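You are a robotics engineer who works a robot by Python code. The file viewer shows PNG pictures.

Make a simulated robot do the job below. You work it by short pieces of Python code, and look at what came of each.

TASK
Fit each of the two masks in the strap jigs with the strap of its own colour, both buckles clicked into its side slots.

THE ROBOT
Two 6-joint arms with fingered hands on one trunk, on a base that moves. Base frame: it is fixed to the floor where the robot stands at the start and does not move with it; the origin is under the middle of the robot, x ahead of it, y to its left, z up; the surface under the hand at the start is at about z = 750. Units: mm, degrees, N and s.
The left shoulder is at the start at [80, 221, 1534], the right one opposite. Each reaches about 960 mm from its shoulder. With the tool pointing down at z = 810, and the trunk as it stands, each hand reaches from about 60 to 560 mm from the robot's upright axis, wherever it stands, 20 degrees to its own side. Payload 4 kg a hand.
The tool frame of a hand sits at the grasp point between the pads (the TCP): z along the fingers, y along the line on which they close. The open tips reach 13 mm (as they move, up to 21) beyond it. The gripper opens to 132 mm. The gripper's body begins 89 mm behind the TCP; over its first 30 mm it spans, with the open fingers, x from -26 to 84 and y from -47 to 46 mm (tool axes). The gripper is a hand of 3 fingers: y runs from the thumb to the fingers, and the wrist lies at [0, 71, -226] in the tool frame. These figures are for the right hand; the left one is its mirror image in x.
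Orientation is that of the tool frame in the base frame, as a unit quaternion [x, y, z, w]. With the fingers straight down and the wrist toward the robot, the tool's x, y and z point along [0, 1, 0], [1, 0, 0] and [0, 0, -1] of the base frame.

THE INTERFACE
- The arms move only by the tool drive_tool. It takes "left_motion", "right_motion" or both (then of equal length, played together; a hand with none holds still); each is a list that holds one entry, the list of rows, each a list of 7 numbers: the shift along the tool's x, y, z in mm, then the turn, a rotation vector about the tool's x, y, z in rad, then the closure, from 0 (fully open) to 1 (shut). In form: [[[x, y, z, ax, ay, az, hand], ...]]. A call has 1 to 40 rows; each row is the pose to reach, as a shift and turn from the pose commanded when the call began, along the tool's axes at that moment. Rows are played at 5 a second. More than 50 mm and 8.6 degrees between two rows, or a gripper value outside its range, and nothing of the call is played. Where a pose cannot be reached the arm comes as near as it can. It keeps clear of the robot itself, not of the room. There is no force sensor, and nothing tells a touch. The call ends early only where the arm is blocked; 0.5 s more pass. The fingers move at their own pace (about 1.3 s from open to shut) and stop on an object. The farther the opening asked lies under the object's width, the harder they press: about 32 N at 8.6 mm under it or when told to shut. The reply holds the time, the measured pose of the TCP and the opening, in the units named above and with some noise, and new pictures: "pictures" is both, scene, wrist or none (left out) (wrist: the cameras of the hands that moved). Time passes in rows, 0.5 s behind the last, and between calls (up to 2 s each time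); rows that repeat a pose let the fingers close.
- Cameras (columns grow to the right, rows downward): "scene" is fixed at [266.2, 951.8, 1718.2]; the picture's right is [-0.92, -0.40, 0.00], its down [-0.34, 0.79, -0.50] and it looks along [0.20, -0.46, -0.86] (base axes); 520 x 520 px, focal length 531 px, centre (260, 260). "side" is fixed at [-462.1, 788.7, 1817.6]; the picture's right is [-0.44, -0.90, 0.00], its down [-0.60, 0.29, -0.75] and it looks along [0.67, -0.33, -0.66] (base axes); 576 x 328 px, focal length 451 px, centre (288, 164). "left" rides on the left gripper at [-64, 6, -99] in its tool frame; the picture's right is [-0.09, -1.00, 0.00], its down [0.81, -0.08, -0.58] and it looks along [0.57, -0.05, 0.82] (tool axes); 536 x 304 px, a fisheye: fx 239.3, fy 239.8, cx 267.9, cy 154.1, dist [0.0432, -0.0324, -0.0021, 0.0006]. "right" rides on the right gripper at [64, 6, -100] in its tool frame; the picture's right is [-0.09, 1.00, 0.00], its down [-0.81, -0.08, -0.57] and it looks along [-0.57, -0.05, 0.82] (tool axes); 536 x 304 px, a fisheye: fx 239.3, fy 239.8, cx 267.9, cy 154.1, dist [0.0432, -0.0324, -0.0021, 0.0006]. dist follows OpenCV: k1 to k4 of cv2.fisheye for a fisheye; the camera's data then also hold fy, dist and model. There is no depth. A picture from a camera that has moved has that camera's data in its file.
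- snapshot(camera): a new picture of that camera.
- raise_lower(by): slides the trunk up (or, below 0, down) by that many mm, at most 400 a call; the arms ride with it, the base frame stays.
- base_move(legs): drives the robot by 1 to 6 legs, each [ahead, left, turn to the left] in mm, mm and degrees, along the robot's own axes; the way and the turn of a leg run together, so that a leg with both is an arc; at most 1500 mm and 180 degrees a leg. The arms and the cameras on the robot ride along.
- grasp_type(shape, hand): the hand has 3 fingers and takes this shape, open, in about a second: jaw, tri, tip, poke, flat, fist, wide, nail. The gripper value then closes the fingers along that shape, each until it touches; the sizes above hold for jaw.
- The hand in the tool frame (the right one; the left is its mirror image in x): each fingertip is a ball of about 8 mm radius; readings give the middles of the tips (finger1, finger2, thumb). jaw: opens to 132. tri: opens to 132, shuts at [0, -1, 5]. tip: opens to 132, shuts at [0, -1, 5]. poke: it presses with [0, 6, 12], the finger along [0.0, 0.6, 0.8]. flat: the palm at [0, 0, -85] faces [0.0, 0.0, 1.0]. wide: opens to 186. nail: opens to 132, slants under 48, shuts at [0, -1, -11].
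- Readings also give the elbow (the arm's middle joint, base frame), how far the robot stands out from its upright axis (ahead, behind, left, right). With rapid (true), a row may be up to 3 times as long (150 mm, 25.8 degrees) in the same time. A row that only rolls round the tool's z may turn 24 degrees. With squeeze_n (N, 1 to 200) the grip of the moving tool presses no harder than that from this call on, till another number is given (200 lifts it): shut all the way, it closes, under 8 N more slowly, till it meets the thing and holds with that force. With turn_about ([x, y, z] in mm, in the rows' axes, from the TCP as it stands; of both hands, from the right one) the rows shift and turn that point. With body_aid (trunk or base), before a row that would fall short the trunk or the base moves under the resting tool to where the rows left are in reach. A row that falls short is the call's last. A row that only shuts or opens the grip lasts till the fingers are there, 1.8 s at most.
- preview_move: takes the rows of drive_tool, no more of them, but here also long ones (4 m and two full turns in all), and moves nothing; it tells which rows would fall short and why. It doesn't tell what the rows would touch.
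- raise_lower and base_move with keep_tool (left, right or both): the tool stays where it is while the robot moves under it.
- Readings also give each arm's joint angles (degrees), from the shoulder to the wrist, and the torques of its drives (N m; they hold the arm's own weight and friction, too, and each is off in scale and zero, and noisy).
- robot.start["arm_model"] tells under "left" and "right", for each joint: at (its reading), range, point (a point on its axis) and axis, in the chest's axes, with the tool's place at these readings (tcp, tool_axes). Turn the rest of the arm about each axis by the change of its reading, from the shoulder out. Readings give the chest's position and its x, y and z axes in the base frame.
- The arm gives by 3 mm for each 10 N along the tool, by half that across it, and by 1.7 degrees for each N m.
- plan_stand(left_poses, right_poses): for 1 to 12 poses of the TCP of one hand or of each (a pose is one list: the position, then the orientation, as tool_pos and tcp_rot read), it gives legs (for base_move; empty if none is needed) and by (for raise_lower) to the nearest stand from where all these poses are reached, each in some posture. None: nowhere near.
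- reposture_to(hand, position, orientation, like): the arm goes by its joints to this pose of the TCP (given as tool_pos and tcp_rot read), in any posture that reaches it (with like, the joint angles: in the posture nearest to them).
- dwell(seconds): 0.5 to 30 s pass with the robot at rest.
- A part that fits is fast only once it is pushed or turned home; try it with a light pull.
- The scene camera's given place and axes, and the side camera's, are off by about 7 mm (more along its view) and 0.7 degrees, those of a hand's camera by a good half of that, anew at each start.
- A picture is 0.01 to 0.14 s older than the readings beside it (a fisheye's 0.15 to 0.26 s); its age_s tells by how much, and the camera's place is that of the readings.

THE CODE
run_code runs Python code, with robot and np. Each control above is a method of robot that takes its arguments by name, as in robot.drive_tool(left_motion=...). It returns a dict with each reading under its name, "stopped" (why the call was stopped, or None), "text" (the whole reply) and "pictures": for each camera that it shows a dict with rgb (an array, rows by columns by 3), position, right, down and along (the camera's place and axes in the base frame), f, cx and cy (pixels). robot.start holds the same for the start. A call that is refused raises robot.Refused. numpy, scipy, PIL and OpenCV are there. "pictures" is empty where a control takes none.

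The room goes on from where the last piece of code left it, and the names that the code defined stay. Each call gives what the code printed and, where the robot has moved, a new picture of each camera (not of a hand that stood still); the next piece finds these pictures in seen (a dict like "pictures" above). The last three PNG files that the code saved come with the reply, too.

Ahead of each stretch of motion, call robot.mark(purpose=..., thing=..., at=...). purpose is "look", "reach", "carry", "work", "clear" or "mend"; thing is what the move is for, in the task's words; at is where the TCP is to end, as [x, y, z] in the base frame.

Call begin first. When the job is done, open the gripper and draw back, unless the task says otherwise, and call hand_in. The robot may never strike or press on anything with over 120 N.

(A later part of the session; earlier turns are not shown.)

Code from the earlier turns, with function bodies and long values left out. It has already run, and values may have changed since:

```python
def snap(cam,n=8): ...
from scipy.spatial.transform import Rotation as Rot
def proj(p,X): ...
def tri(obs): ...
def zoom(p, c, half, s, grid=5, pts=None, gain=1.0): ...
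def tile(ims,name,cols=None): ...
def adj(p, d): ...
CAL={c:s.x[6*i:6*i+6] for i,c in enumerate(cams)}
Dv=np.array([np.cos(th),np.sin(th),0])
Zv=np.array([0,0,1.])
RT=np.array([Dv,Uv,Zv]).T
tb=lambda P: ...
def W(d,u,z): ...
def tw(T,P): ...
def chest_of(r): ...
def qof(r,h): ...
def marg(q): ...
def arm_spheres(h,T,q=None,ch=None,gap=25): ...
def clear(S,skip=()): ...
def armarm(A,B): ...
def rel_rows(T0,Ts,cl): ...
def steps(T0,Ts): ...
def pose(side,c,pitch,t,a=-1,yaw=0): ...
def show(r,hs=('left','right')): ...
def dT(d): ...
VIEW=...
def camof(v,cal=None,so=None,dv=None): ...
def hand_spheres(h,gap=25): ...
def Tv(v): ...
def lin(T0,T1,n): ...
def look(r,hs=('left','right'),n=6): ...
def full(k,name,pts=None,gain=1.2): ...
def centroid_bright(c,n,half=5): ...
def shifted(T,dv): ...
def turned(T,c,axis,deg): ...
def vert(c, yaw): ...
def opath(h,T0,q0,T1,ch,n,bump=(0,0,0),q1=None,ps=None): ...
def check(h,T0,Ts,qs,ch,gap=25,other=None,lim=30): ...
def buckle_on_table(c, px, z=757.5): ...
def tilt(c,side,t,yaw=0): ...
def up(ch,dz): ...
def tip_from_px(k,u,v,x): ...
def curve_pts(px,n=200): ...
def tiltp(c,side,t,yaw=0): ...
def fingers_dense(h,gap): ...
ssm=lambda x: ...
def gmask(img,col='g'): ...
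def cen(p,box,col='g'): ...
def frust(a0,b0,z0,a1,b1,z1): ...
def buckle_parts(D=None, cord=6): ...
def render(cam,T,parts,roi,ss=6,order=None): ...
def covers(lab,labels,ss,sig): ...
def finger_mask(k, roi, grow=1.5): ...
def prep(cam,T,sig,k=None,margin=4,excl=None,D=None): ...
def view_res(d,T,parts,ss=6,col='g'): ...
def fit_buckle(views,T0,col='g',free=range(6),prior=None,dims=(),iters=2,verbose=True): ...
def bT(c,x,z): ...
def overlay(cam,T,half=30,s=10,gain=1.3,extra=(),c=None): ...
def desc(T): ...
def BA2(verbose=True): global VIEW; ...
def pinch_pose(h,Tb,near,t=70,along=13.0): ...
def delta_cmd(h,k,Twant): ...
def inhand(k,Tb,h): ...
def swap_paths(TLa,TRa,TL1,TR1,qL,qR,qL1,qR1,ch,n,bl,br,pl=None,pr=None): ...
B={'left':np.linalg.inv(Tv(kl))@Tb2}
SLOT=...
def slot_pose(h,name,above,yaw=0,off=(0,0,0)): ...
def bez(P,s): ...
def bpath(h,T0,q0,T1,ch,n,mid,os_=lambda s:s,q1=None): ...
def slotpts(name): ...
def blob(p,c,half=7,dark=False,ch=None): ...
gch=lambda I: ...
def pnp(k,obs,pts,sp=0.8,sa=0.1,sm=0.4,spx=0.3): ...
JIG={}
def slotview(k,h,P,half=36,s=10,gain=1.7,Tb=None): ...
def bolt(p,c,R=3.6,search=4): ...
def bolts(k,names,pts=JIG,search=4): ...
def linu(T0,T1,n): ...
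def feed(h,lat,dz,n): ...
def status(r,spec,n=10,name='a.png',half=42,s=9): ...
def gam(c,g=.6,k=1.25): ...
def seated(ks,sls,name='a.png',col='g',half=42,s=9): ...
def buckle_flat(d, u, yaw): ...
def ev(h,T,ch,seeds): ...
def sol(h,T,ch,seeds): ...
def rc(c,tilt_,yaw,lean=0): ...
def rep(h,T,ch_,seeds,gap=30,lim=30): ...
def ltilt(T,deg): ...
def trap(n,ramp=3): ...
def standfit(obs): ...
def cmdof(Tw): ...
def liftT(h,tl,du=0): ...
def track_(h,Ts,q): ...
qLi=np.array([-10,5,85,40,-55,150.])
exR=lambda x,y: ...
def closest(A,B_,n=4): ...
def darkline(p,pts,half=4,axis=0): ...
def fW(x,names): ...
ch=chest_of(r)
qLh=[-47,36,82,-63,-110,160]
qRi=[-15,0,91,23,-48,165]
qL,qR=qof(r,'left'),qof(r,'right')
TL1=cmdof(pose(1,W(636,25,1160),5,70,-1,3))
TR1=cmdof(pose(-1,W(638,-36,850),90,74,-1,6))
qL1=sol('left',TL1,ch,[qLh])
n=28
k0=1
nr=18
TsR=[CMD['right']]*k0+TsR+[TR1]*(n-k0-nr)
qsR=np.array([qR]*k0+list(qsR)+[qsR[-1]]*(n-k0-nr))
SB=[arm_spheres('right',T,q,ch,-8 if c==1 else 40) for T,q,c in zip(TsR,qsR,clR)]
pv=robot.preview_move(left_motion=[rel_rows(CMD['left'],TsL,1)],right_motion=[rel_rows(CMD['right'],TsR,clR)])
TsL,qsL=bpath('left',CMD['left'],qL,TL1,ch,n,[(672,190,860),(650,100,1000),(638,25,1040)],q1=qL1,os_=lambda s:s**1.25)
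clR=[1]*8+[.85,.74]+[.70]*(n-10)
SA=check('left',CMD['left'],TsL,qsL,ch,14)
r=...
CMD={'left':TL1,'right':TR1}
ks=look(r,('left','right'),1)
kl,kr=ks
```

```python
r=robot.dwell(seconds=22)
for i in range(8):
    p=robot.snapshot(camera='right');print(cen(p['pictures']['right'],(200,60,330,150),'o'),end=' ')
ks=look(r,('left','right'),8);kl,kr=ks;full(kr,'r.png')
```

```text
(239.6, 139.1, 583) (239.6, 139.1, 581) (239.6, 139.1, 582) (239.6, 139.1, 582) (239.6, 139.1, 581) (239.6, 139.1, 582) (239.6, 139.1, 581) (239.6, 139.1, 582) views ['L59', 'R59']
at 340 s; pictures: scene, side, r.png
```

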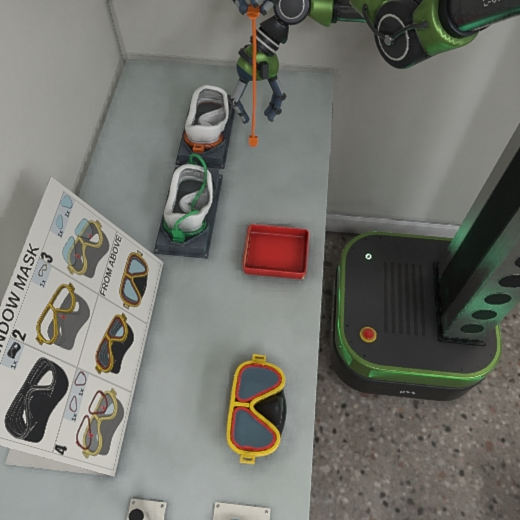

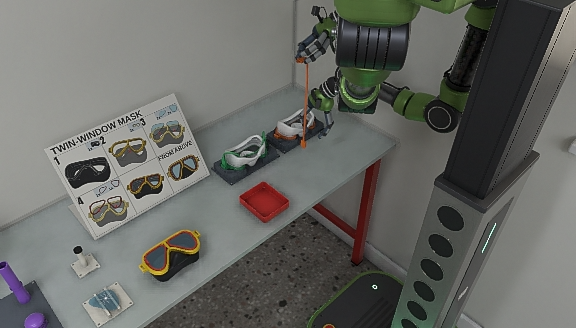

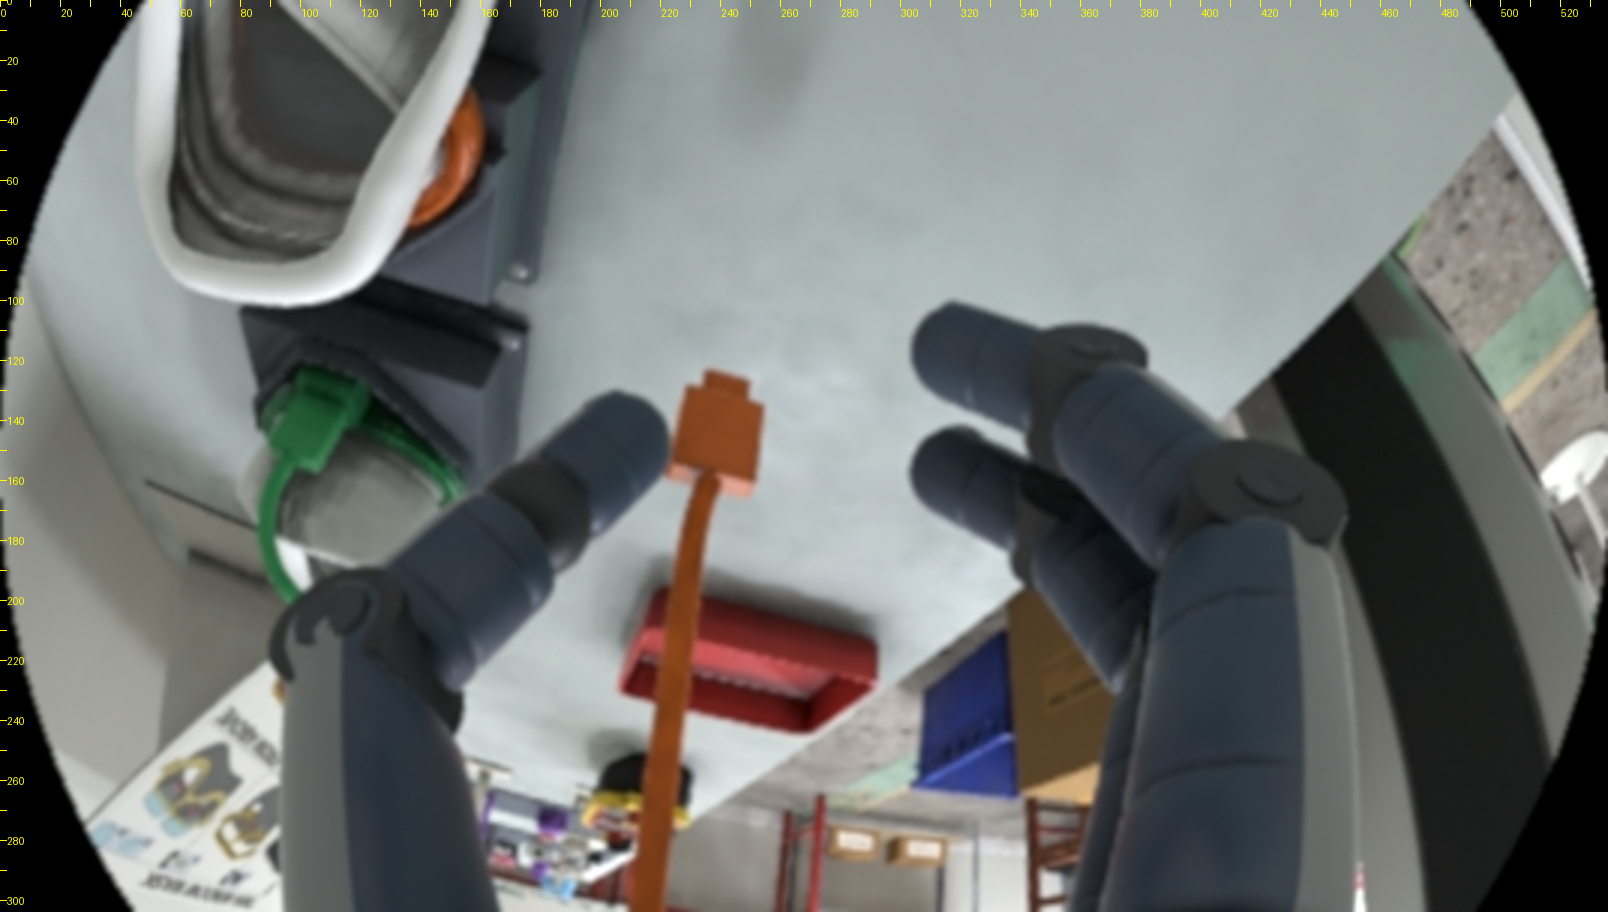

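```python
sc=snap('scene',8);scc=adj(sc,CAL['scene'])
X=tri([(camof(kr),238,146),(scc,*cen(sc,(243,130,264,152),'o')[:2])]);print(tb(X[0]),X[1])
Tb=fit_buckle([(camof(kr),.9,kr,3),(camof(kl),.55,None,3),(scc,.6)],bT(X[0]-[0,0,11.7],Rot.from_euler('z',3,degrees=True).apply(Dv),Zv),col='o',iters=4);desc(Tb)
TbR=fit_buckle([(camof(kr),.9,kr,3)],Tb,col='o',iters=3);desc(TbR)
tile([overlay(camof(kr),Tb),overlay(camof(kl),Tb,15,20),overlay(scc,Tb,15,20)],'a.png')
ch=chest_of(r);qL,qR=qof(r,'left'),qof(r,'right');SL=arm_spheres('left',Tv(kl),qL,ch,14)
TP=pinch_pose('right',Tb,Tv(kr),74,14.5);T1=delta_cmd('right',kr,TP)
TsR,qsR=opath('right',CMD['right'],qR,T1,ch,8);check('right',CMD['right'],TsR,qsR,ch,36,SL,40);print(qsR[-1].round())
for T in TsR:print(tw(np.linalg.inv(Tb)@Tv(kr)@np.linalg.inv(CMD['right'])@T,VIEW[kr]['tips']).round(0).tolist())
pv=robot.preview_move(right_motion=[rel_rows(CMD['right'],TsR,.72)]);print(pv['text'][:100])
```

```text
[644.9   -2.14 821.18] [[2.1, 0.5], [-0.7, 0.0]]
rms 1.26 sd [0.06 0.18 0.16 0.14 0.07 0.17] {}
shoulder [646.06  -0.99 808.91] yaw 0.9 axis lean d -2.7 u 1.9
rms 0.87 sd [0.1  0.46 0.38 0.16 0.07 0.17] {}
shoulder [646.1   -0.98 808.91] yaw 0.9 axis lean d -2.8 u 1.8
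right steps [8.1 1.2] joint margin 7.0 j7max 165.0 {'maskO': (28.6, 11)} other 95
[-12.  -1.  88.  23. -45. 165.]
[[-25.0, -63.0, 32.0], [-34.0, -42.0, 40.0], [22.0, -30.0, 41.0]]
[[-24.0, -59.0, 30.0], [-33.0, -38.0, 37.0], [23.0, -26.0, 37.0]]
[[-24.0, -52.0, 26.0], [-32.0, -31.0, 33.0], [25.0, -20.0, 33.0]]
[[-23.0, -46.0, 21.0], [-31.0, -24.0, 29.0], [26.0, -14.0, 29.0]]
[[-22.0, -39.0, 17.0], [-30.0, -17.0, 24.0], [27.0, -8.0, 24.0]]
[[-22.0, -32.0, 13.0], [-29.0, -11.0, 20.0], [28.0, -3.0, 20.0]]
[[-21.0, -28.0, 10.0], [-28.0, -6.0, 17.0], [29.0, 1.0, 17.0]]
[[-21.0, -26.0, 8.0], [-28.0, -4.0, 15.0], [30.0, 3.0, 16.0]]
every row is in reach
right fingertips at the last pose, as now bent (base frame): [[604.0, 156.0, 8
at 340 s; pictures: scene, side, a.png
```

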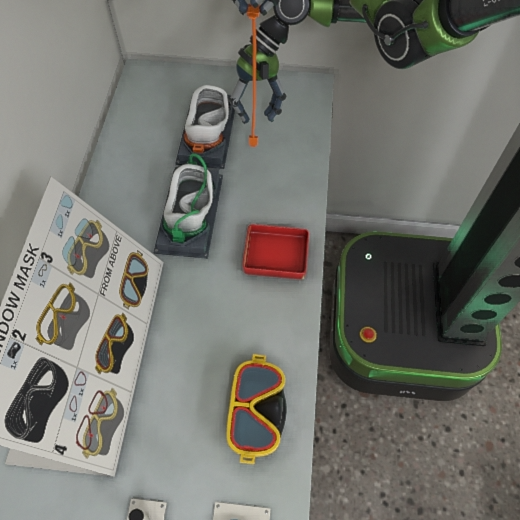

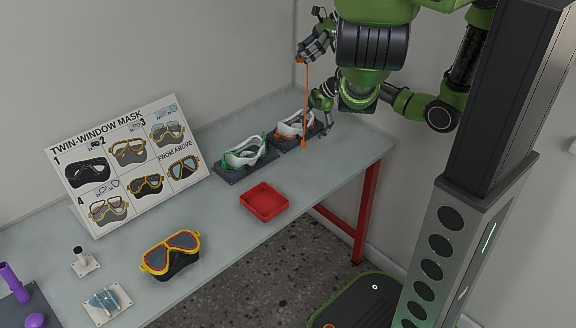

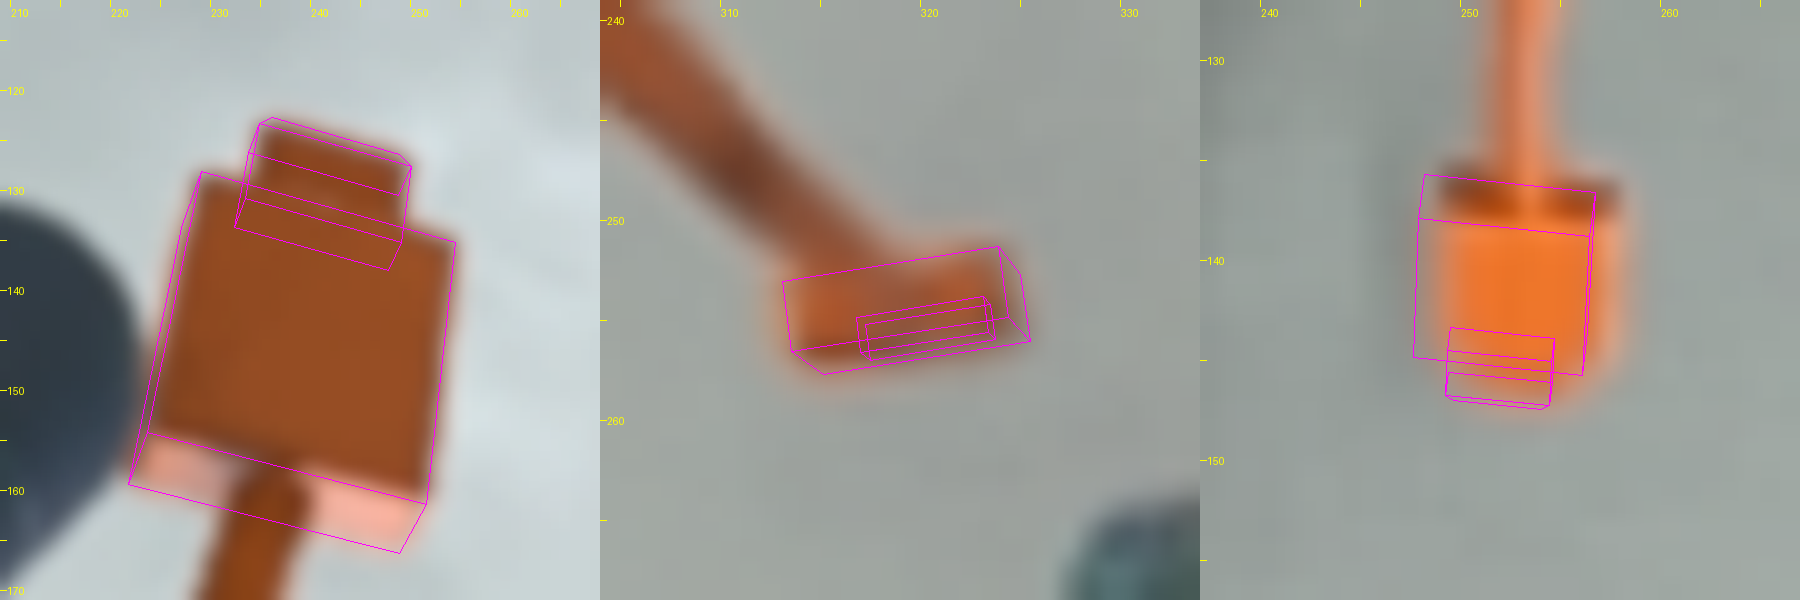

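```python
TP=pinch_pose('right',Tb,Tv(kr),73.5,14.5);T1=delta_cmd('right',kr,TP)
TsR,qsR=opath('right',CMD['right'],qR,T1,ch,8)
robot.mark(purpose='reach',thing='far buckle of the orange strap',at=[float(x) for x in T1[:3,3]])
r=robot.drive_tool(right_motion=[rel_rows(CMD['right'],TsR,[.70]*5+[.72,.75,.76])],pictures='wrist');CMD['right']=T1
show(r)
for i in range(5):
    p=robot.snapshot(camera='right');print(cen(p['pictures']['right'],(230,100,300,175),'o'),end=' ')
ks=look(r,('left','right'),8);kl,kr=ks
Tb1=fit_buckle([(camof(kr),.9,kr,4)],Tb,col='o',iters=3);desc(Tb1);inhand(kr,Tb1,'right');inhand(kr,Tb,'right')
tile([overlay(camof(kr),Tb1,45,8),overlay(camof(kl),Tb1,30,12)],'a.png')
```

```text
t 342.0 stopped None chest [ 137.8    58.99 1468.9 ]
left tcp [ 638.46   22.99 1168.  ] gap 14.8 tips [[-12.5, 11.1, 3.8], [11.8, 16.5, 4.6], [-0.1, -14.0, 3.0]] q [ -51.4   36.6   76.1  -62.  -109.2  166. ] tq [-1.86 22.92  6.8  -0.89  0.19 -0.13]
right tcp [644.77  -7.14 825.8 ] gap 31.1 tips [[11.9, 23.1, 4.8], [-11.4, 23.0, 5.4], [-0.1, -23.9, 4.7]] q [-11.1  -1.7  88.9  24.5 -45.  164.1] tq [-0.92  9.16  7.45  0.04  0.71  0.05]
(262.7, 147.2, 1651) (262.7, 147.2, 1649) (262.7, 147.2, 1650) (262.7, 147.2, 1647) (262.7, 147.2, 1652) views ['L60', 'R60']
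rms 0.83 sd [0.06 0.17 0.15 0.08 0.04 0.09] {}
shoulder [646.45   0.14 808.46] yaw -0.6 axis lean d -3.1 u 2.4
tips in buckle frame (x across, y thickness, z along): [[-16.3, -24.6, 7.2], [-24.6, -3.7, 13.4], [23.2, 2.9, 13.7]] at contact [[-18.5, -0.8, 14.0], [16.7, 0.2, 13.6]]
tips in buckle frame (x across, y thickness, z along): [[-16.6, -22.9, 6.9], [-24.4, -1.8, 12.8], [23.5, 3.6, 13.4]] at contact [[-18.2, 1.0, 13.4], [17.0, 1.0, 13.3]]
at 342 s; pictures: scene, right, side, a.png
```

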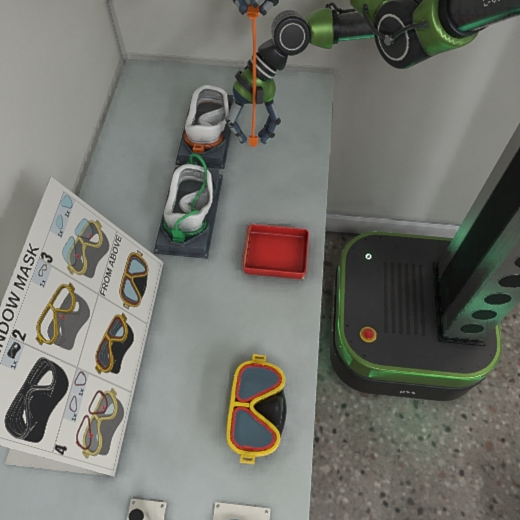

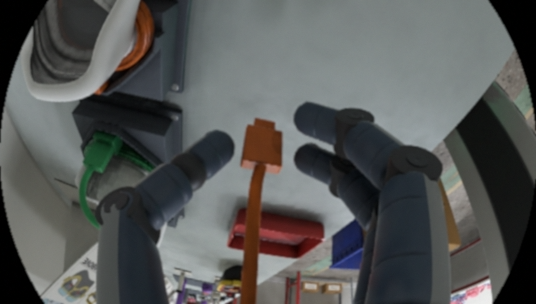

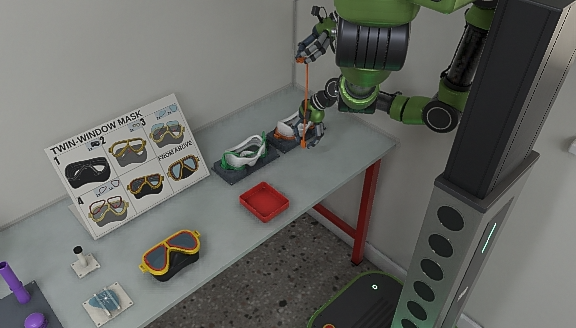

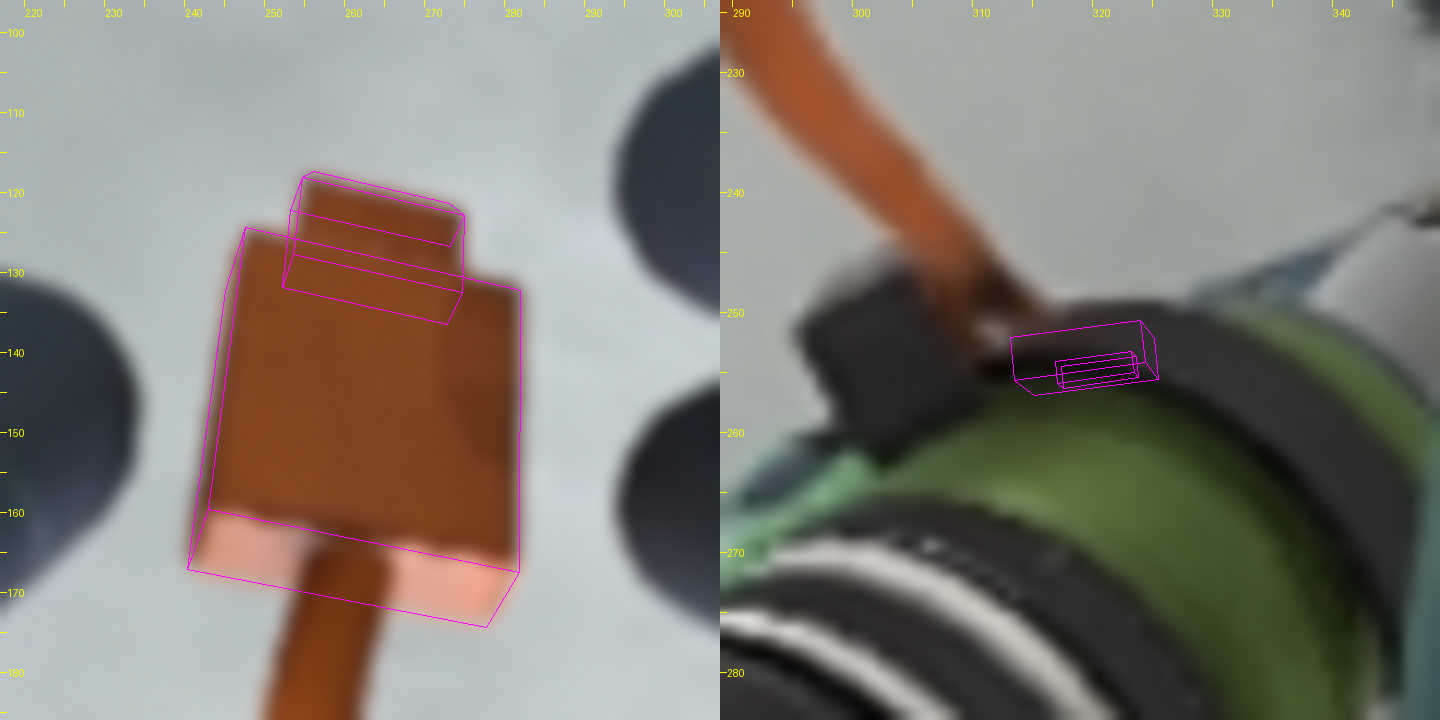

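```python
T1=shifted(CMD['right'],(1.3,0,0.3))
r=robot.drive_tool(right_motion=[rel_rows(CMD['right'],[T1]*4,[.80,.845,.88,1])],squeeze_n=6,pictures='wrist');CMD['right']=T1
show(r)
ks=look(r,('left','right'),12);kl,kr=ks
Tb2=fit_buckle([(camof(kr),.9,kr,4)],Tb1,col='o',iters=3);desc(Tb2);inhand(kr,Tb2,'right')
B['right']=np.linalg.inv(Tv(kr))@Tb2;print(B['right'].round(2))
TbL=fit_buckle([(camof(kl),.55,kl,2)],Tv(kl)@B['left'],col='o',iters=3);inhand(kl,TbL,'left');print((np.linalg.inv(Tv(kl))@TbL).round(2))
tile([overlay(camof(kl),TbL,45,8),overlay(camof(kr),Tb2,45,8)],'a.png')
```

```text
t 344.0 stopped None chest [ 137.67   58.92 1468.9 ]
left tcp [ 638.36   23.02 1168.  ] gap 14.8 tips [[-12.5, 11.1, 3.8], [11.8, 16.5, 4.6], [-0.1, -14.0, 3.0]] q [ -51.4   36.6   76.1  -62.  -109.2  166. ] tq [-1.27 22.66  6.69 -0.82  0.14 -0.3 ]
right tcp [646.69  -7.   826.3 ] gap 16.8 tips [[12.5, 12.9, 4.7], [-11.9, 17.0, 4.9], [0.4, -14.4, 3.0]] q [-11.1  -1.5  88.7  24.4 -45.  164.2] tq [-0.14  9.09  7.99  0.19  0.59  0.02]
views ['L61', 'R61']
rms 1.01 sd [0.12 0.32 0.28 0.13 0.07 0.16] {}
shoulder [646.03  -1.45 810.86] yaw -2.6 axis lean d -5.4 u 1.2
tips in buckle frame (x across, y thickness, z along): [[-3.9, -19.1, 6.5], [-17.0, 0.7, 13.2], [16.7, 1.8, 12.1]] at contact [[-16.4, 1.3, 12.8], [18.7, 3.5, 11.0]]
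[[ 0.38 -0.88 -0.29 -0.95]
 [-0.92 -0.4  -0.02  1.88]
 [-0.1   0.27 -0.96 15.71]
 [ 0.    0.    0.    1.  ]]
rms 1.45 sd [0.24 0.64 0.42 0.27 0.13 0.44] {}
tips in buckle frame (x across, y thickness, z along): [[-1.6, 21.2, 5.9], [-16.5, 3.7, 15.3], [16.2, 1.5, 14.8]] at contact [[-16.4, 3.1, 14.7], [18.6, -0.4, 14.0]]
[[-0.41 -0.8   0.44  1.22]
 [-0.91  0.41 -0.11  1.67]
 [-0.09 -0.44 -0.89 18.35]
 [ 0.    0.    0.    1.  ]]
at 344 s; pictures: scene, right, side, a.png
```

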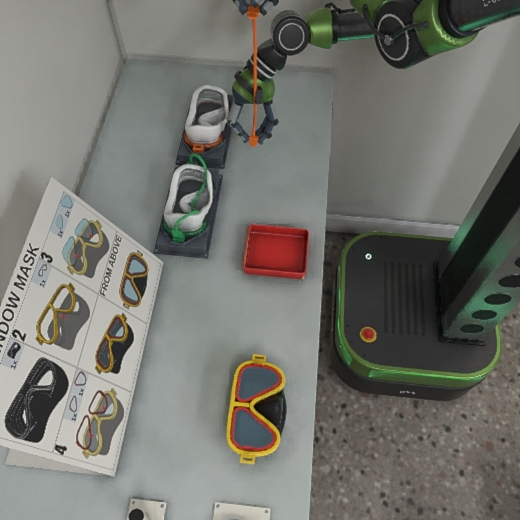

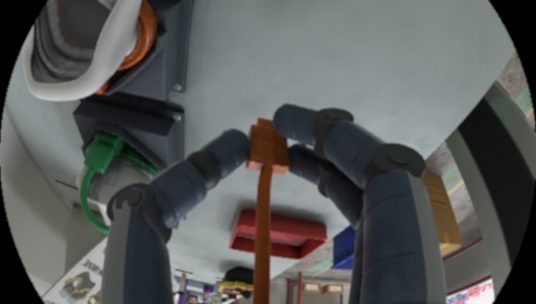

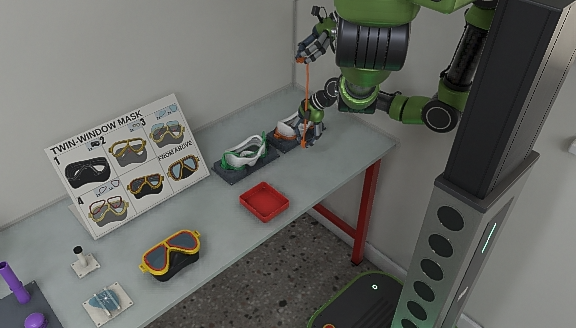

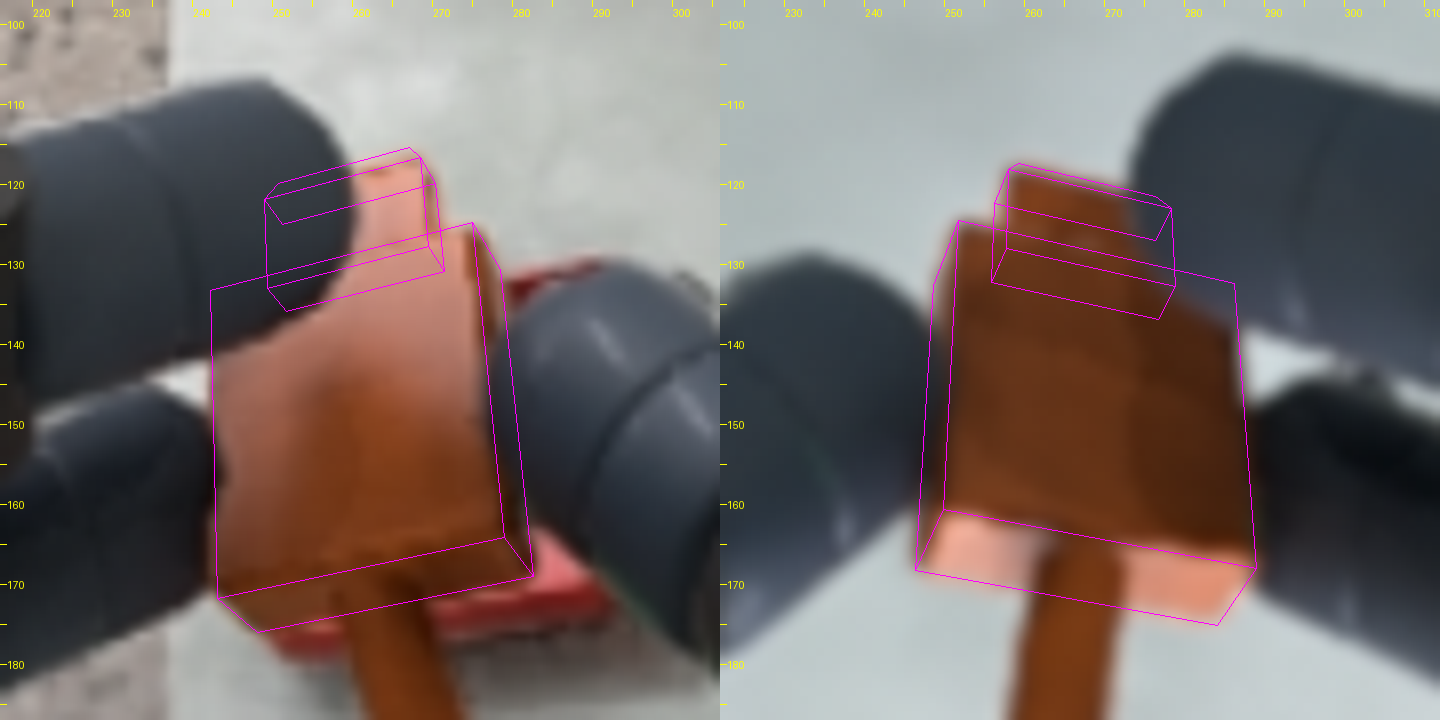

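```python
B['left']=np.linalg.inv(Tv(kl))@TbL
SLOT['oR']=np.array([770.2,-169.3,793.4]);SLOT['oL']=np.array([770.2,7.3,793.4])
ch=chest_of(r);qL,qR=qof(r,'left'),qof(r,'right')
TL1=cmdof(slot_pose('left','oL',29));TR1=cmdof(slot_pose('right','oR',29))
n=27
TsR,qsR=bpath('right',CMD['right'],qR,TR1,ch,n,[(650,-100,950),(780,-185,1040),(775,-176,900)],os_=lambda s:min(1,s*1.15),q1=sol('right',TR1,ch,[qRi]))
TsL,qsL=bpath('left',CMD['left'],qL,TL1,ch,n,[(680,60,1110),(780,30,1020),(775,15,900)],os_=lambda s:min(1,s*1.15),q1=sol('left',TL1,ch,[qLi]))
SA=check('left',CMD['left'],TsL,qsL,ch,14);SB=check('right',CMD['right'],TsR,qsR,ch,14)
print([round(armarm(a,b)) for a,b in zip(SA,SB)]);print([clear(b)['wallR'][0] for b in SB])
for a,b,qa,qb in zip(TsL,TsR,qsL,qsR):
    pa=tw(a@B['left'],[0,0,23.4])[0];pb=tw(b@B['right'],[0,0,23.4])[0]
    print(tb(pa).round(),tb(pb).round(),round(np.linalg.norm(pa-pb)),qa.round(),qb.round())
rep('left',cmdof(slot_pose('left','oL',-8)),ch,[qLi],14);rep('right',cmdof(slot_pose('right','oR',-8)),ch,[qRi],14)
pv=robot.preview_move(left_motion=[rel_rows(CMD['left'],TsL,1)],right_motion=[rel_rows(CMD['right'],TsR,1)]);print(pv['text'][:100])
```

```text
left steps [21.7  6.9] joint margin 6.5 j7max 166.0 {'maskO': (11.4, 10), 'gloop': (-3.9, 8)} 
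right steps [21.9  0.4] joint margin 7.7 j7max 164.0 {'wallR': (20.5, 19), 'maskO': (7.1, 10)} 
[102, 93, 82, 70, 60, 50, 43, 44, 52, 60, 70, 79, 90, 103, 118, 129, 137, 145, 152, 157, 160, 159, 159, 158, 158, 158, 158]
[np.float64(93.9), np.float64(93.9), np.float64(93.9), np.float64(93.9), np.float64(93.9), np.float64(93.9), np.float64(93.9), np.float64(93.9), np.float64(93.9), np.float64(93.5), np.float64(80.9), np.float64(69.2), np.float64(58.7), np.float64(49.6), np.float64(42.0), np.float64(35.7), np.float64(30.8), np.float64(27.1), np.float64(24.3), np.float64(22.3), np.float64(20.8), np.float64(20.5), np.float64(20.5), np.float64(20.6), np.float64(20.7), np.float64(20.8), np.float64(20.8)]
[ 634.   16. 1156.] [643.  -6. 839.] 319 [ -51.   36.   77.  -61. -108.  166.] [-11.  -1.  88.  24. -46. 164.]
[ 637.   18. 1153.] [643. -11. 846.] 308 [ -50.   36.   77.  -59. -108.  164.] [-10.  -1.  90.  25. -47. 164.]
[ 641.   21. 1148.] [645. -19. 856.] 294 [ -50.   35.   78.  -57. -107.  163.] [ -9.  -1.  92.  25. -50. 164.]
[ 646.   24. 1141.] [647. -29. 869.] 278 [ -49.   35.   79.  -54. -106.  161.] [ -7.  -1.  94.  25. -53. 163.]
[ 652.   26. 1134.] [651. -40. 883.] 259 [ -48.   34.   80.  -50. -105.  160.] [ -5.  -0.  96.  25. -56. 163.]
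[ 660.   29. 1124.] [657. -53. 898.] 240 [ -46.   34.   81.  -46. -104.  158.] [ -4.   1.  97.  26. -59. 162.]
[ 669.   30. 1113.] [664. -66. 913.] 222 [ -45.   33.   82.  -40. -103.  157.] [ -2.   2.  98.  26. -63. 161.]
[ 679.   31. 1101.] [673. -80. 928.] 206 [ -43.   33.   82.  -35. -101.  156.] [  0.   4.  99.  27. -66. 161.]
[ 689.   32. 1087.] [683. -94. 941.] 193 [-40.  33.  81. -28. -99. 155.] [  2.   6.  98.  28. -69. 160.]
[ 700.   31. 1072.] [ 695. -107.  952.] 183 [-38.  33.  80. -22. -97. 154.] [  4.   8.  97.  28. -71. 159.]
[ 711.   29. 1056.] [ 706. -119.  960.] 177 [-35.  34.  79. -15. -94. 154.] [  5.  11.  96.  29. -73. 158.]
[ 722.   28. 1038.] [ 718. -131.  964.] 175 [-32.  34.  77.  -8. -91. 154.] [  7.  13.  93.  30. -74. 157.]
[ 732.   25. 1020.] [ 729. -141.  966.] 175 [-29.  34.  75.  -1. -87. 155.] [  8.  15.  91.  31. -75. 156.]
[ 740.   22. 1002.] [ 739. -149.  963.] 176 [-27.  34.  72.   5. -83. 155.] [  9.  17.  88.  31. -74. 155.]
[748.  20. 983.] [ 747. -156.  958.] 177 [-24.  33.  70.  11. -78. 155.] [  9.  18.  85.  32. -74. 153.]
[754.  17. 964.] [ 754. -161.  949.] 179 [-22.  33.  67.  17. -72. 156.] [ 10.  20.  81.  33. -73. 151.]
[759.  14. 946.] [ 760. -165.  938.] 180 [-20.  32.  64.  22. -67. 156.] [ 10.  21.  78.  34. -71. 150.]
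[763.  12. 929.] [ 764. -168.  926.] 180 [-18.  31.  62.  27. -61. 157.] [ 11.  22.  74.  35. -69. 148.]
[766.  10. 913.] [ 766. -170.  913.] 180 [-17.  29.  60.  32. -56. 157.] [ 11.  22.  71.  35. -68. 146.]
[768.   9. 899.] [ 768. -171.  900.] 180 [-16.  28.  58.  36. -50. 158.] [ 11.  23.  68.  36. -66. 144.]
[769.   8. 886.] [ 769. -171.  887.] 179 [-15.  27.  57.  40. -45. 158.] [ 11.  24.  65.  37. -64. 142.]
[769.   7. 875.] [ 769. -171.  876.] 178 [-15.  27.  54.  42. -43. 157.] [ 11.  24.  62.  38. -62. 141.]
[769.   6. 865.] [ 769. -171.  866.] 178 [-15.  27.  51.  44. -41. 155.] [ 11.  24.  60.  39. -61. 139.]
[769.   6. 858.] [ 768. -171.  858.] 177 [-15.  28.  49.  45. -40. 153.] [ 11.  25.  58.  39. -60. 138.]
[769.   6. 852.] [ 768. -171.  852.] 177 [-15.  28.  47.  46. -39. 152.] [ 11.  25.  57.  40. -59. 137.]
[768.   5. 848.] [ 768. -171.  848.] 177 [-15.  29.  46.  47. -38. 151.] [ 11.  25.  56.  40. -58. 137.]
[768.   5. 846.] [ 768. -171.  846.] 177 [-15.  29.  45.  47. -38. 150.] [ 11.  25.  55.  40. -58. 136.]
left [772.  14. 801.] [-15.  35.  27.  62. -31. 133.] m25 {'jigO': (-1.6, 5), 'jigG': (15.8, 6), 'maskO': (11.4, 10), 'maskG': (11.0, 20), 'gloop': (-11.0, 9)}
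right [ 771. -175.  800.] [ 11.  28.  44.  44. -52. 129.] m42 {'wallR': (20.8, 19), 'jigO': (0.2, 0), 'maskO': (5.7, 11)}
every row is in reach
left fingertips at the last pose, as now bent (base frame): [[729.0, 248.0, 82
at 344 s; pictures: scene, side
```

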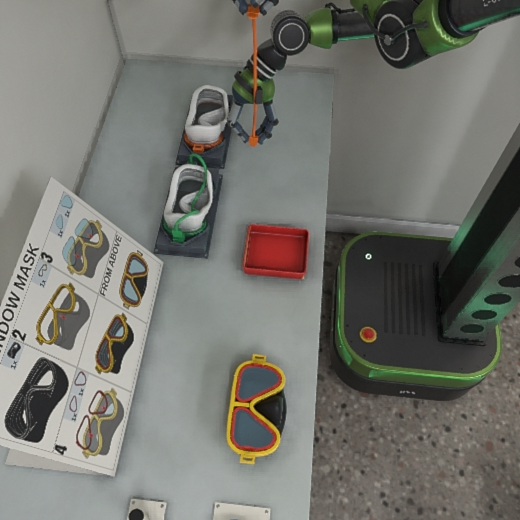

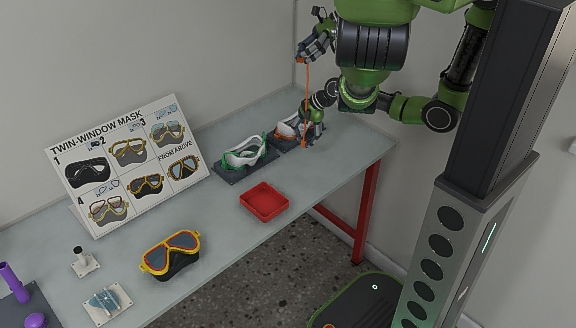

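```python
TL1h,TR1h=shifted(TL1,(0,0,25)),shifted(TR1,(0,0,25));n=26
TsR,qsR=bpath('right',CMD['right'],qR,TR1h,ch,n,[(650,-100,950),(780,-185,1040),(773,-176,920)],os_=lambda s:min(1,s*1.15),q1=sol('right',TR1h,ch,[qRi]))
TsL,qsL=bpath('left',CMD['left'],qL,TL1h,ch,n,[(680,60,1110),(780,30,1030),(773,15,920)],os_=lambda s:min(1,s*1.12),q1=sol('left',TL1h,ch,[qLi]))
SA=check('left',CMD['left'],TsL,qsL,ch,14);SB=check('right',CMD['right'],TsR,qsR,ch,14);print(min(round(armarm(a,b)) for a,b in zip(SA,SB)))
assert steps(CMD['left'],TsL)[1]<8.5 and min(marg(q) for q in qsL)>3
robot.mark(purpose='carry',thing='orange strap to the orange mask',at=[float(x) for x in TL1[:3,3]])
r=robot.drive_tool(left_motion=[rel_rows(CMD['left'],TsL,1)],right_motion=[rel_rows(CMD['right'],TsR,1)],pictures='both');show(r)
if r['stopped'] is None:
    z0=r['chest position'][2];r=robot.raise_lower(by=-25);show(r);CMD={'left':TL1,'right':TR1}
ks=look(r,('left','right'),10);kl,kr=ks
full(kl,'l.png',slotpts('oL'));full(kr,'r.png',slotpts('oR'))
```

```text
left steps [21.   6.8] joint margin 6.4 j7max 166.0 {'maskO': (23.7, 10), 'gloop': (12.1, 7)} 
right steps [22.9  0.4] joint margin 7.7 j7max 164.0 {'wallR': (20.5, 19), 'maskO': (18.8, 10)} 
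45
t 350.1 stopped None chest [ 139.1    61.21 1469.  ]
left tcp [773.26  14.33 864.  ] gap 14.8 tips [[-12.5, 11.1, 3.8], [11.8, 16.5, 4.6], [-0.1, -14.0, 3.0]] q [-15.2  26.3  54.6  41.8 -42.5 157.2] tq [-1.36 20.47  7.91  0.45  0.36  0.01]
right tcp [ 770.99 -174.78  861.9 ] gap 15.2 tips [[12.3, 12.2, 3.4], [-12.3, 15.5, 4.9], [0.4, -14.4, 3.0]] q [ 11.6  22.9  63.6  38.5 -62.6 140.1] tq [-0.27 16.95  7.75  0.32  0.25  0.03]
t 351.2 stopped None chest [ 137.47   61.7  1446.5 ]
left tcp [773.25  13.6  838.8 ] gap 14.8 tips [[-12.5, 11.1, 3.8], [11.8, 16.5, 4.6], [-0.1, -14.0, 3.0]] q [-15.2  26.4  54.2  42.  -42.2 156.9] tq [-1.03 20.67  7.83  0.67  0.47  0.01]
right tcp [ 770.69 -175.42  837.9 ] gap 15.2 tips [[12.3, 12.2, 3.4], [-12.3, 15.5, 4.9], [0.4, -14.4, 3.0]] q [ 11.6  22.9  63.2  38.6 -62.3 139.8] tq [-0.77 17.83  7.6   0.48  0.38  0.03]
views ['L62', 'R62']
at 351 s; pictures: scene, right, left, side, l.png, r.png
```

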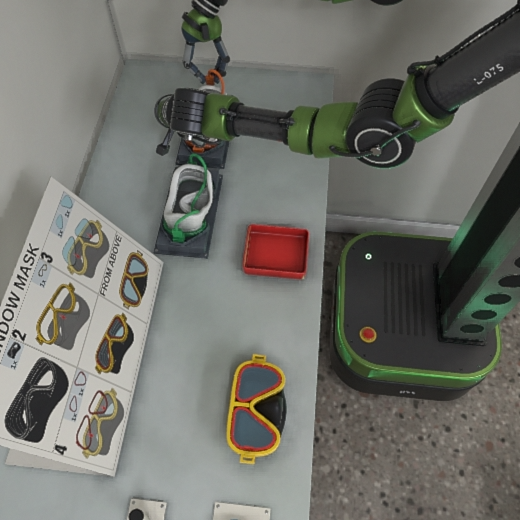

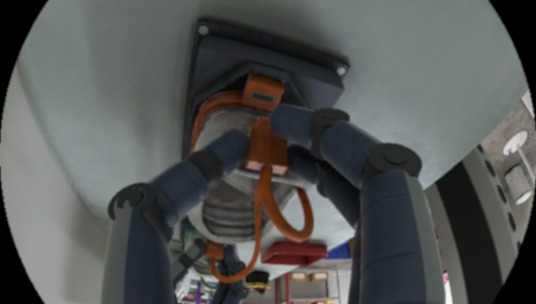

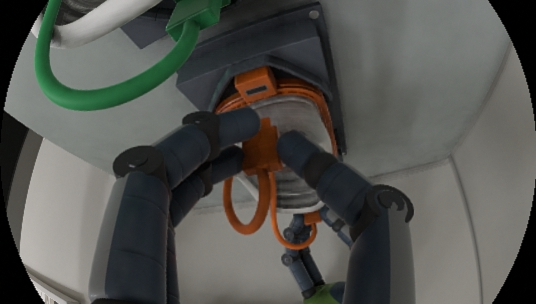

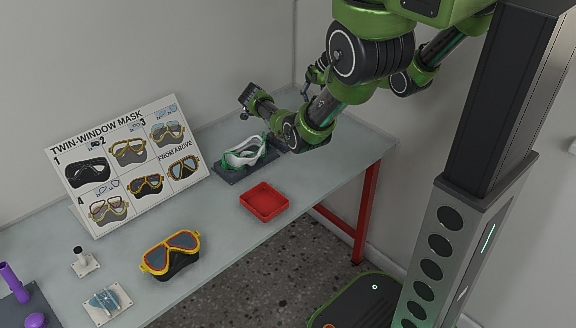

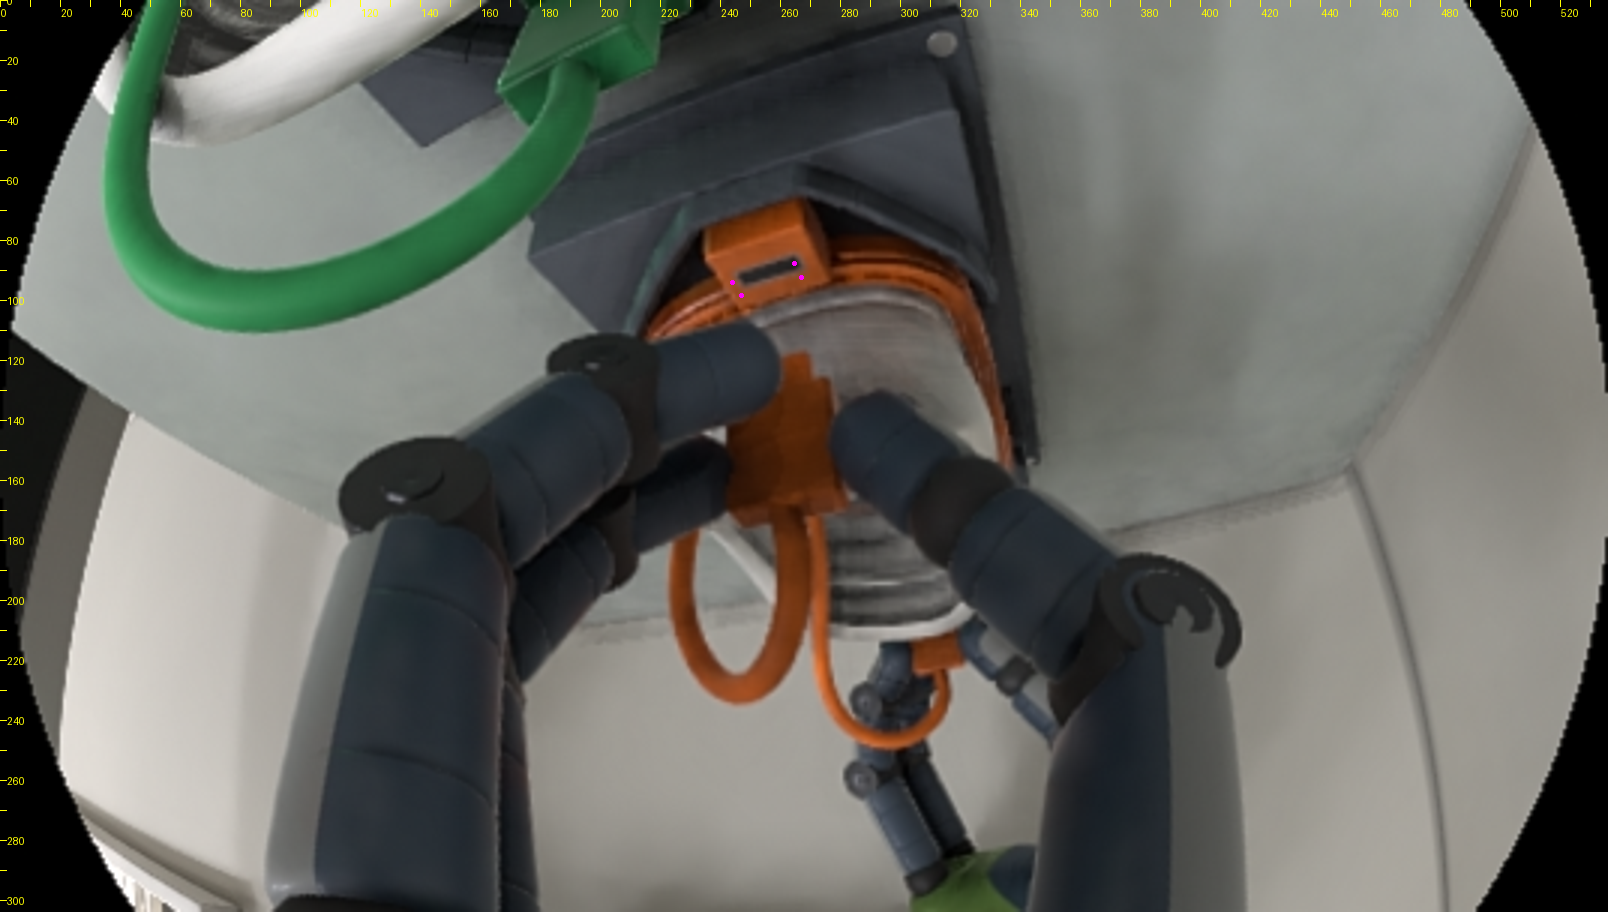

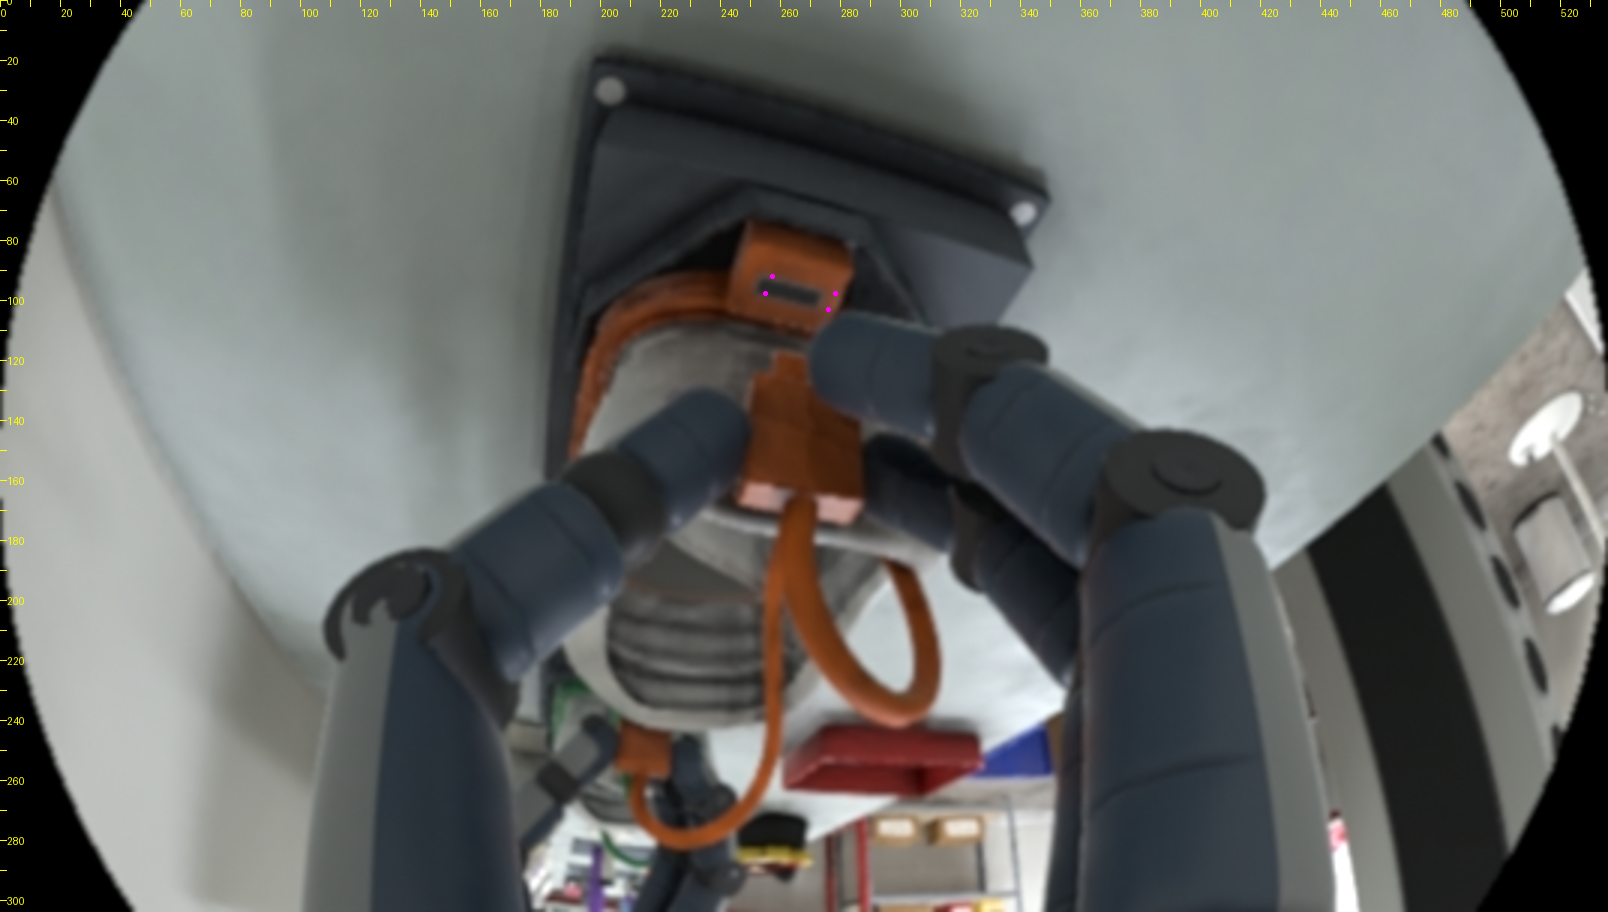

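```python
och=lambda I:(I[...,0]-(I[...,1]+I[...,2])/2)
pl,pr=VIEW[kl]['p'],VIEW[kr]['p']
oL=dict(sc_oLb=bolt(pl,(314,14.5),4.6,2),oLs=blob(pl,(256.5,90.3),(13,8),True,och),sc_oRb=bolt(pl,(344.8,153.5),1.6,1.5))
oR=dict(sc_oRb=bolt(pr,(203.3,30.3),4.6,2),sc_oRf=bolt(pr,(341.3,71),4,2),oRs=blob(pr,(263.3,97.3),(13,8),True,och));print(oL,oR)
# the sidestep's offset, from both views
standfit({kl:oL,kr:oR})
PL_=pnp(kl,oL,JIG);PR_=pnp(kr,oR,JIG)
for h,k,P_,n_,sg in(('left',kl,PL_,'oLs',.55),('right',kr,PR_,'oRs',.9)):
    Tb_=Tv(k)@B[h];print(h,'old: tongue tip - slot',tb(tw(Tb_,[0,0,-9.2])[0]-P_[n_]));desc(Tb_)
    Tn=fit_buckle([(camof(k),sg,k,3)],Tb_,col='o',iters=3);print(h,'new: tongue tip - slot',tb(tw(Tn,[0,0,-9.2])[0]-P_[n_]));desc(Tn);inhand(k,Tn,h)
    if h=='left':TbL=Tn
    else:TbR=Tn
tile([overlay(gam(camof(kl)),TbL,45,8,1),overlay(gam(camof(kr)),TbR,45,8,1),overlay(gam(camof(kr)),TbL,18,20,1,c=proj(camof(kr),tw(TbL,[0,0,18]))[0]),overlay(gam(camof(kl)),TbR,18,20,1,c=proj(camof(kl),tw(TbR,[0,0,18]))[0])],'a.png',2)
sp=lambda P:np.array([P+RT@[a*6.9,b*2.35,0] for a,b in((1,1),(1,-1),(-1,-1),(-1,1))])
tile([zoom(camof(kl),(257,90),26,15,pts=proj(camof(kl),sp(PL_['oLs'])),gain=1.6),zoom(camof(kr),(263,95),26,15,pts=proj(camof(kr),sp(PR_['oRs'])),gain=1.8)],'b.png')
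```

```text
{'sc_oLb': (np.float64(314.1), np.float64(14.5)), 'oLs': (256.71, 90.36), 'sc_oRb': (np.float64(343.5), np.float64(154.1))} {'sc_oRb': (np.float64(203.5), np.float64(30.4)), 'sc_oRf': (np.float64(341.2), np.float64(71.0)), 'oRs': (262.89, 97.44)}
stand [ 0.59  0.88 -0.06] -0.07301610845004303 cost 2.99812154108391 [-0.  -0.2 -0.6  0.4 -1.1 -0.   1.5 -0.4 -0.2  0.  -0.2 -0.5 -0.1 -0.2  0.  -0.1 -0.5  0.4 -0.3 -0.1  1.3 -0.1  0.2 -0.8 -0.1  0.1  0. ]
L62 shift [0.68 0.63 0.3 ] turn [-0.02 -0.02  0.01] chi2 3.5 {'sc_oLb': [818.4, 25.2, 756.9], 'oLs': [770.3, 7.6, 793.2], 'sc_oRb': [818.7, -187.5, 756.9]}
R62 shift [0.17 0.49 0.52] turn [-0.01  0.01 -0.  ] chi2 2.3 {'sc_oRb': [818.5, -187.3, 756.9], 'sc_oRf': [713.7, -187.3, 756.8], 'oRs': [770.3, -169.6, 793.3]}
left old: tongue tip - slot [ 0.41 -1.07 21.45]
shoulder [770.74   6.51 823.82] yaw -0.4 axis lean d 0.1 u -0.1
rms 1.17 sd [0.16 0.44 0.27 0.25 0.09 0.25] {}
left new: tongue tip - slot [ 0.44 -1.4  21.83]
shoulder [770.81   6.52 824.19] yaw -1.6 axis lean d 0.4 u 2.0
tips in buckle frame (x across, y thickness, z along): [[-2.1, 21.0, 6.3], [-16.8, 2.8, 14.9], [16.0, 1.3, 14.6]] at contact [[-16.6, 2.2, 14.3], [18.5, -0.5, 13.7]]
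right old: tongue tip - slot [-2.68 -0.79 21.17]
shoulder [ 767.56 -170.35  823.64] yaw -0.1 axis lean d -0.1 u 0.2
rms 0.81 sd [0.17 0.57 0.47 0.16 0.09 0.23] {}
right new: tongue tip - slot [-2.51 -1.92 21.63]
shoulder [ 767.79 -171.36  824.1 ] yaw -0.7 axis lean d 0.2 u 1.0
tips in buckle frame (x across, y thickness, z along): [[-3.3, -18.2, 7.1], [-16.1, 2.3, 12.8], [16.4, 2.9, 11.8]] at contact [[-16.7, 1.9, 12.2], [18.4, 4.6, 10.7]]
at 351 s; pictures: a.png, b.png
```

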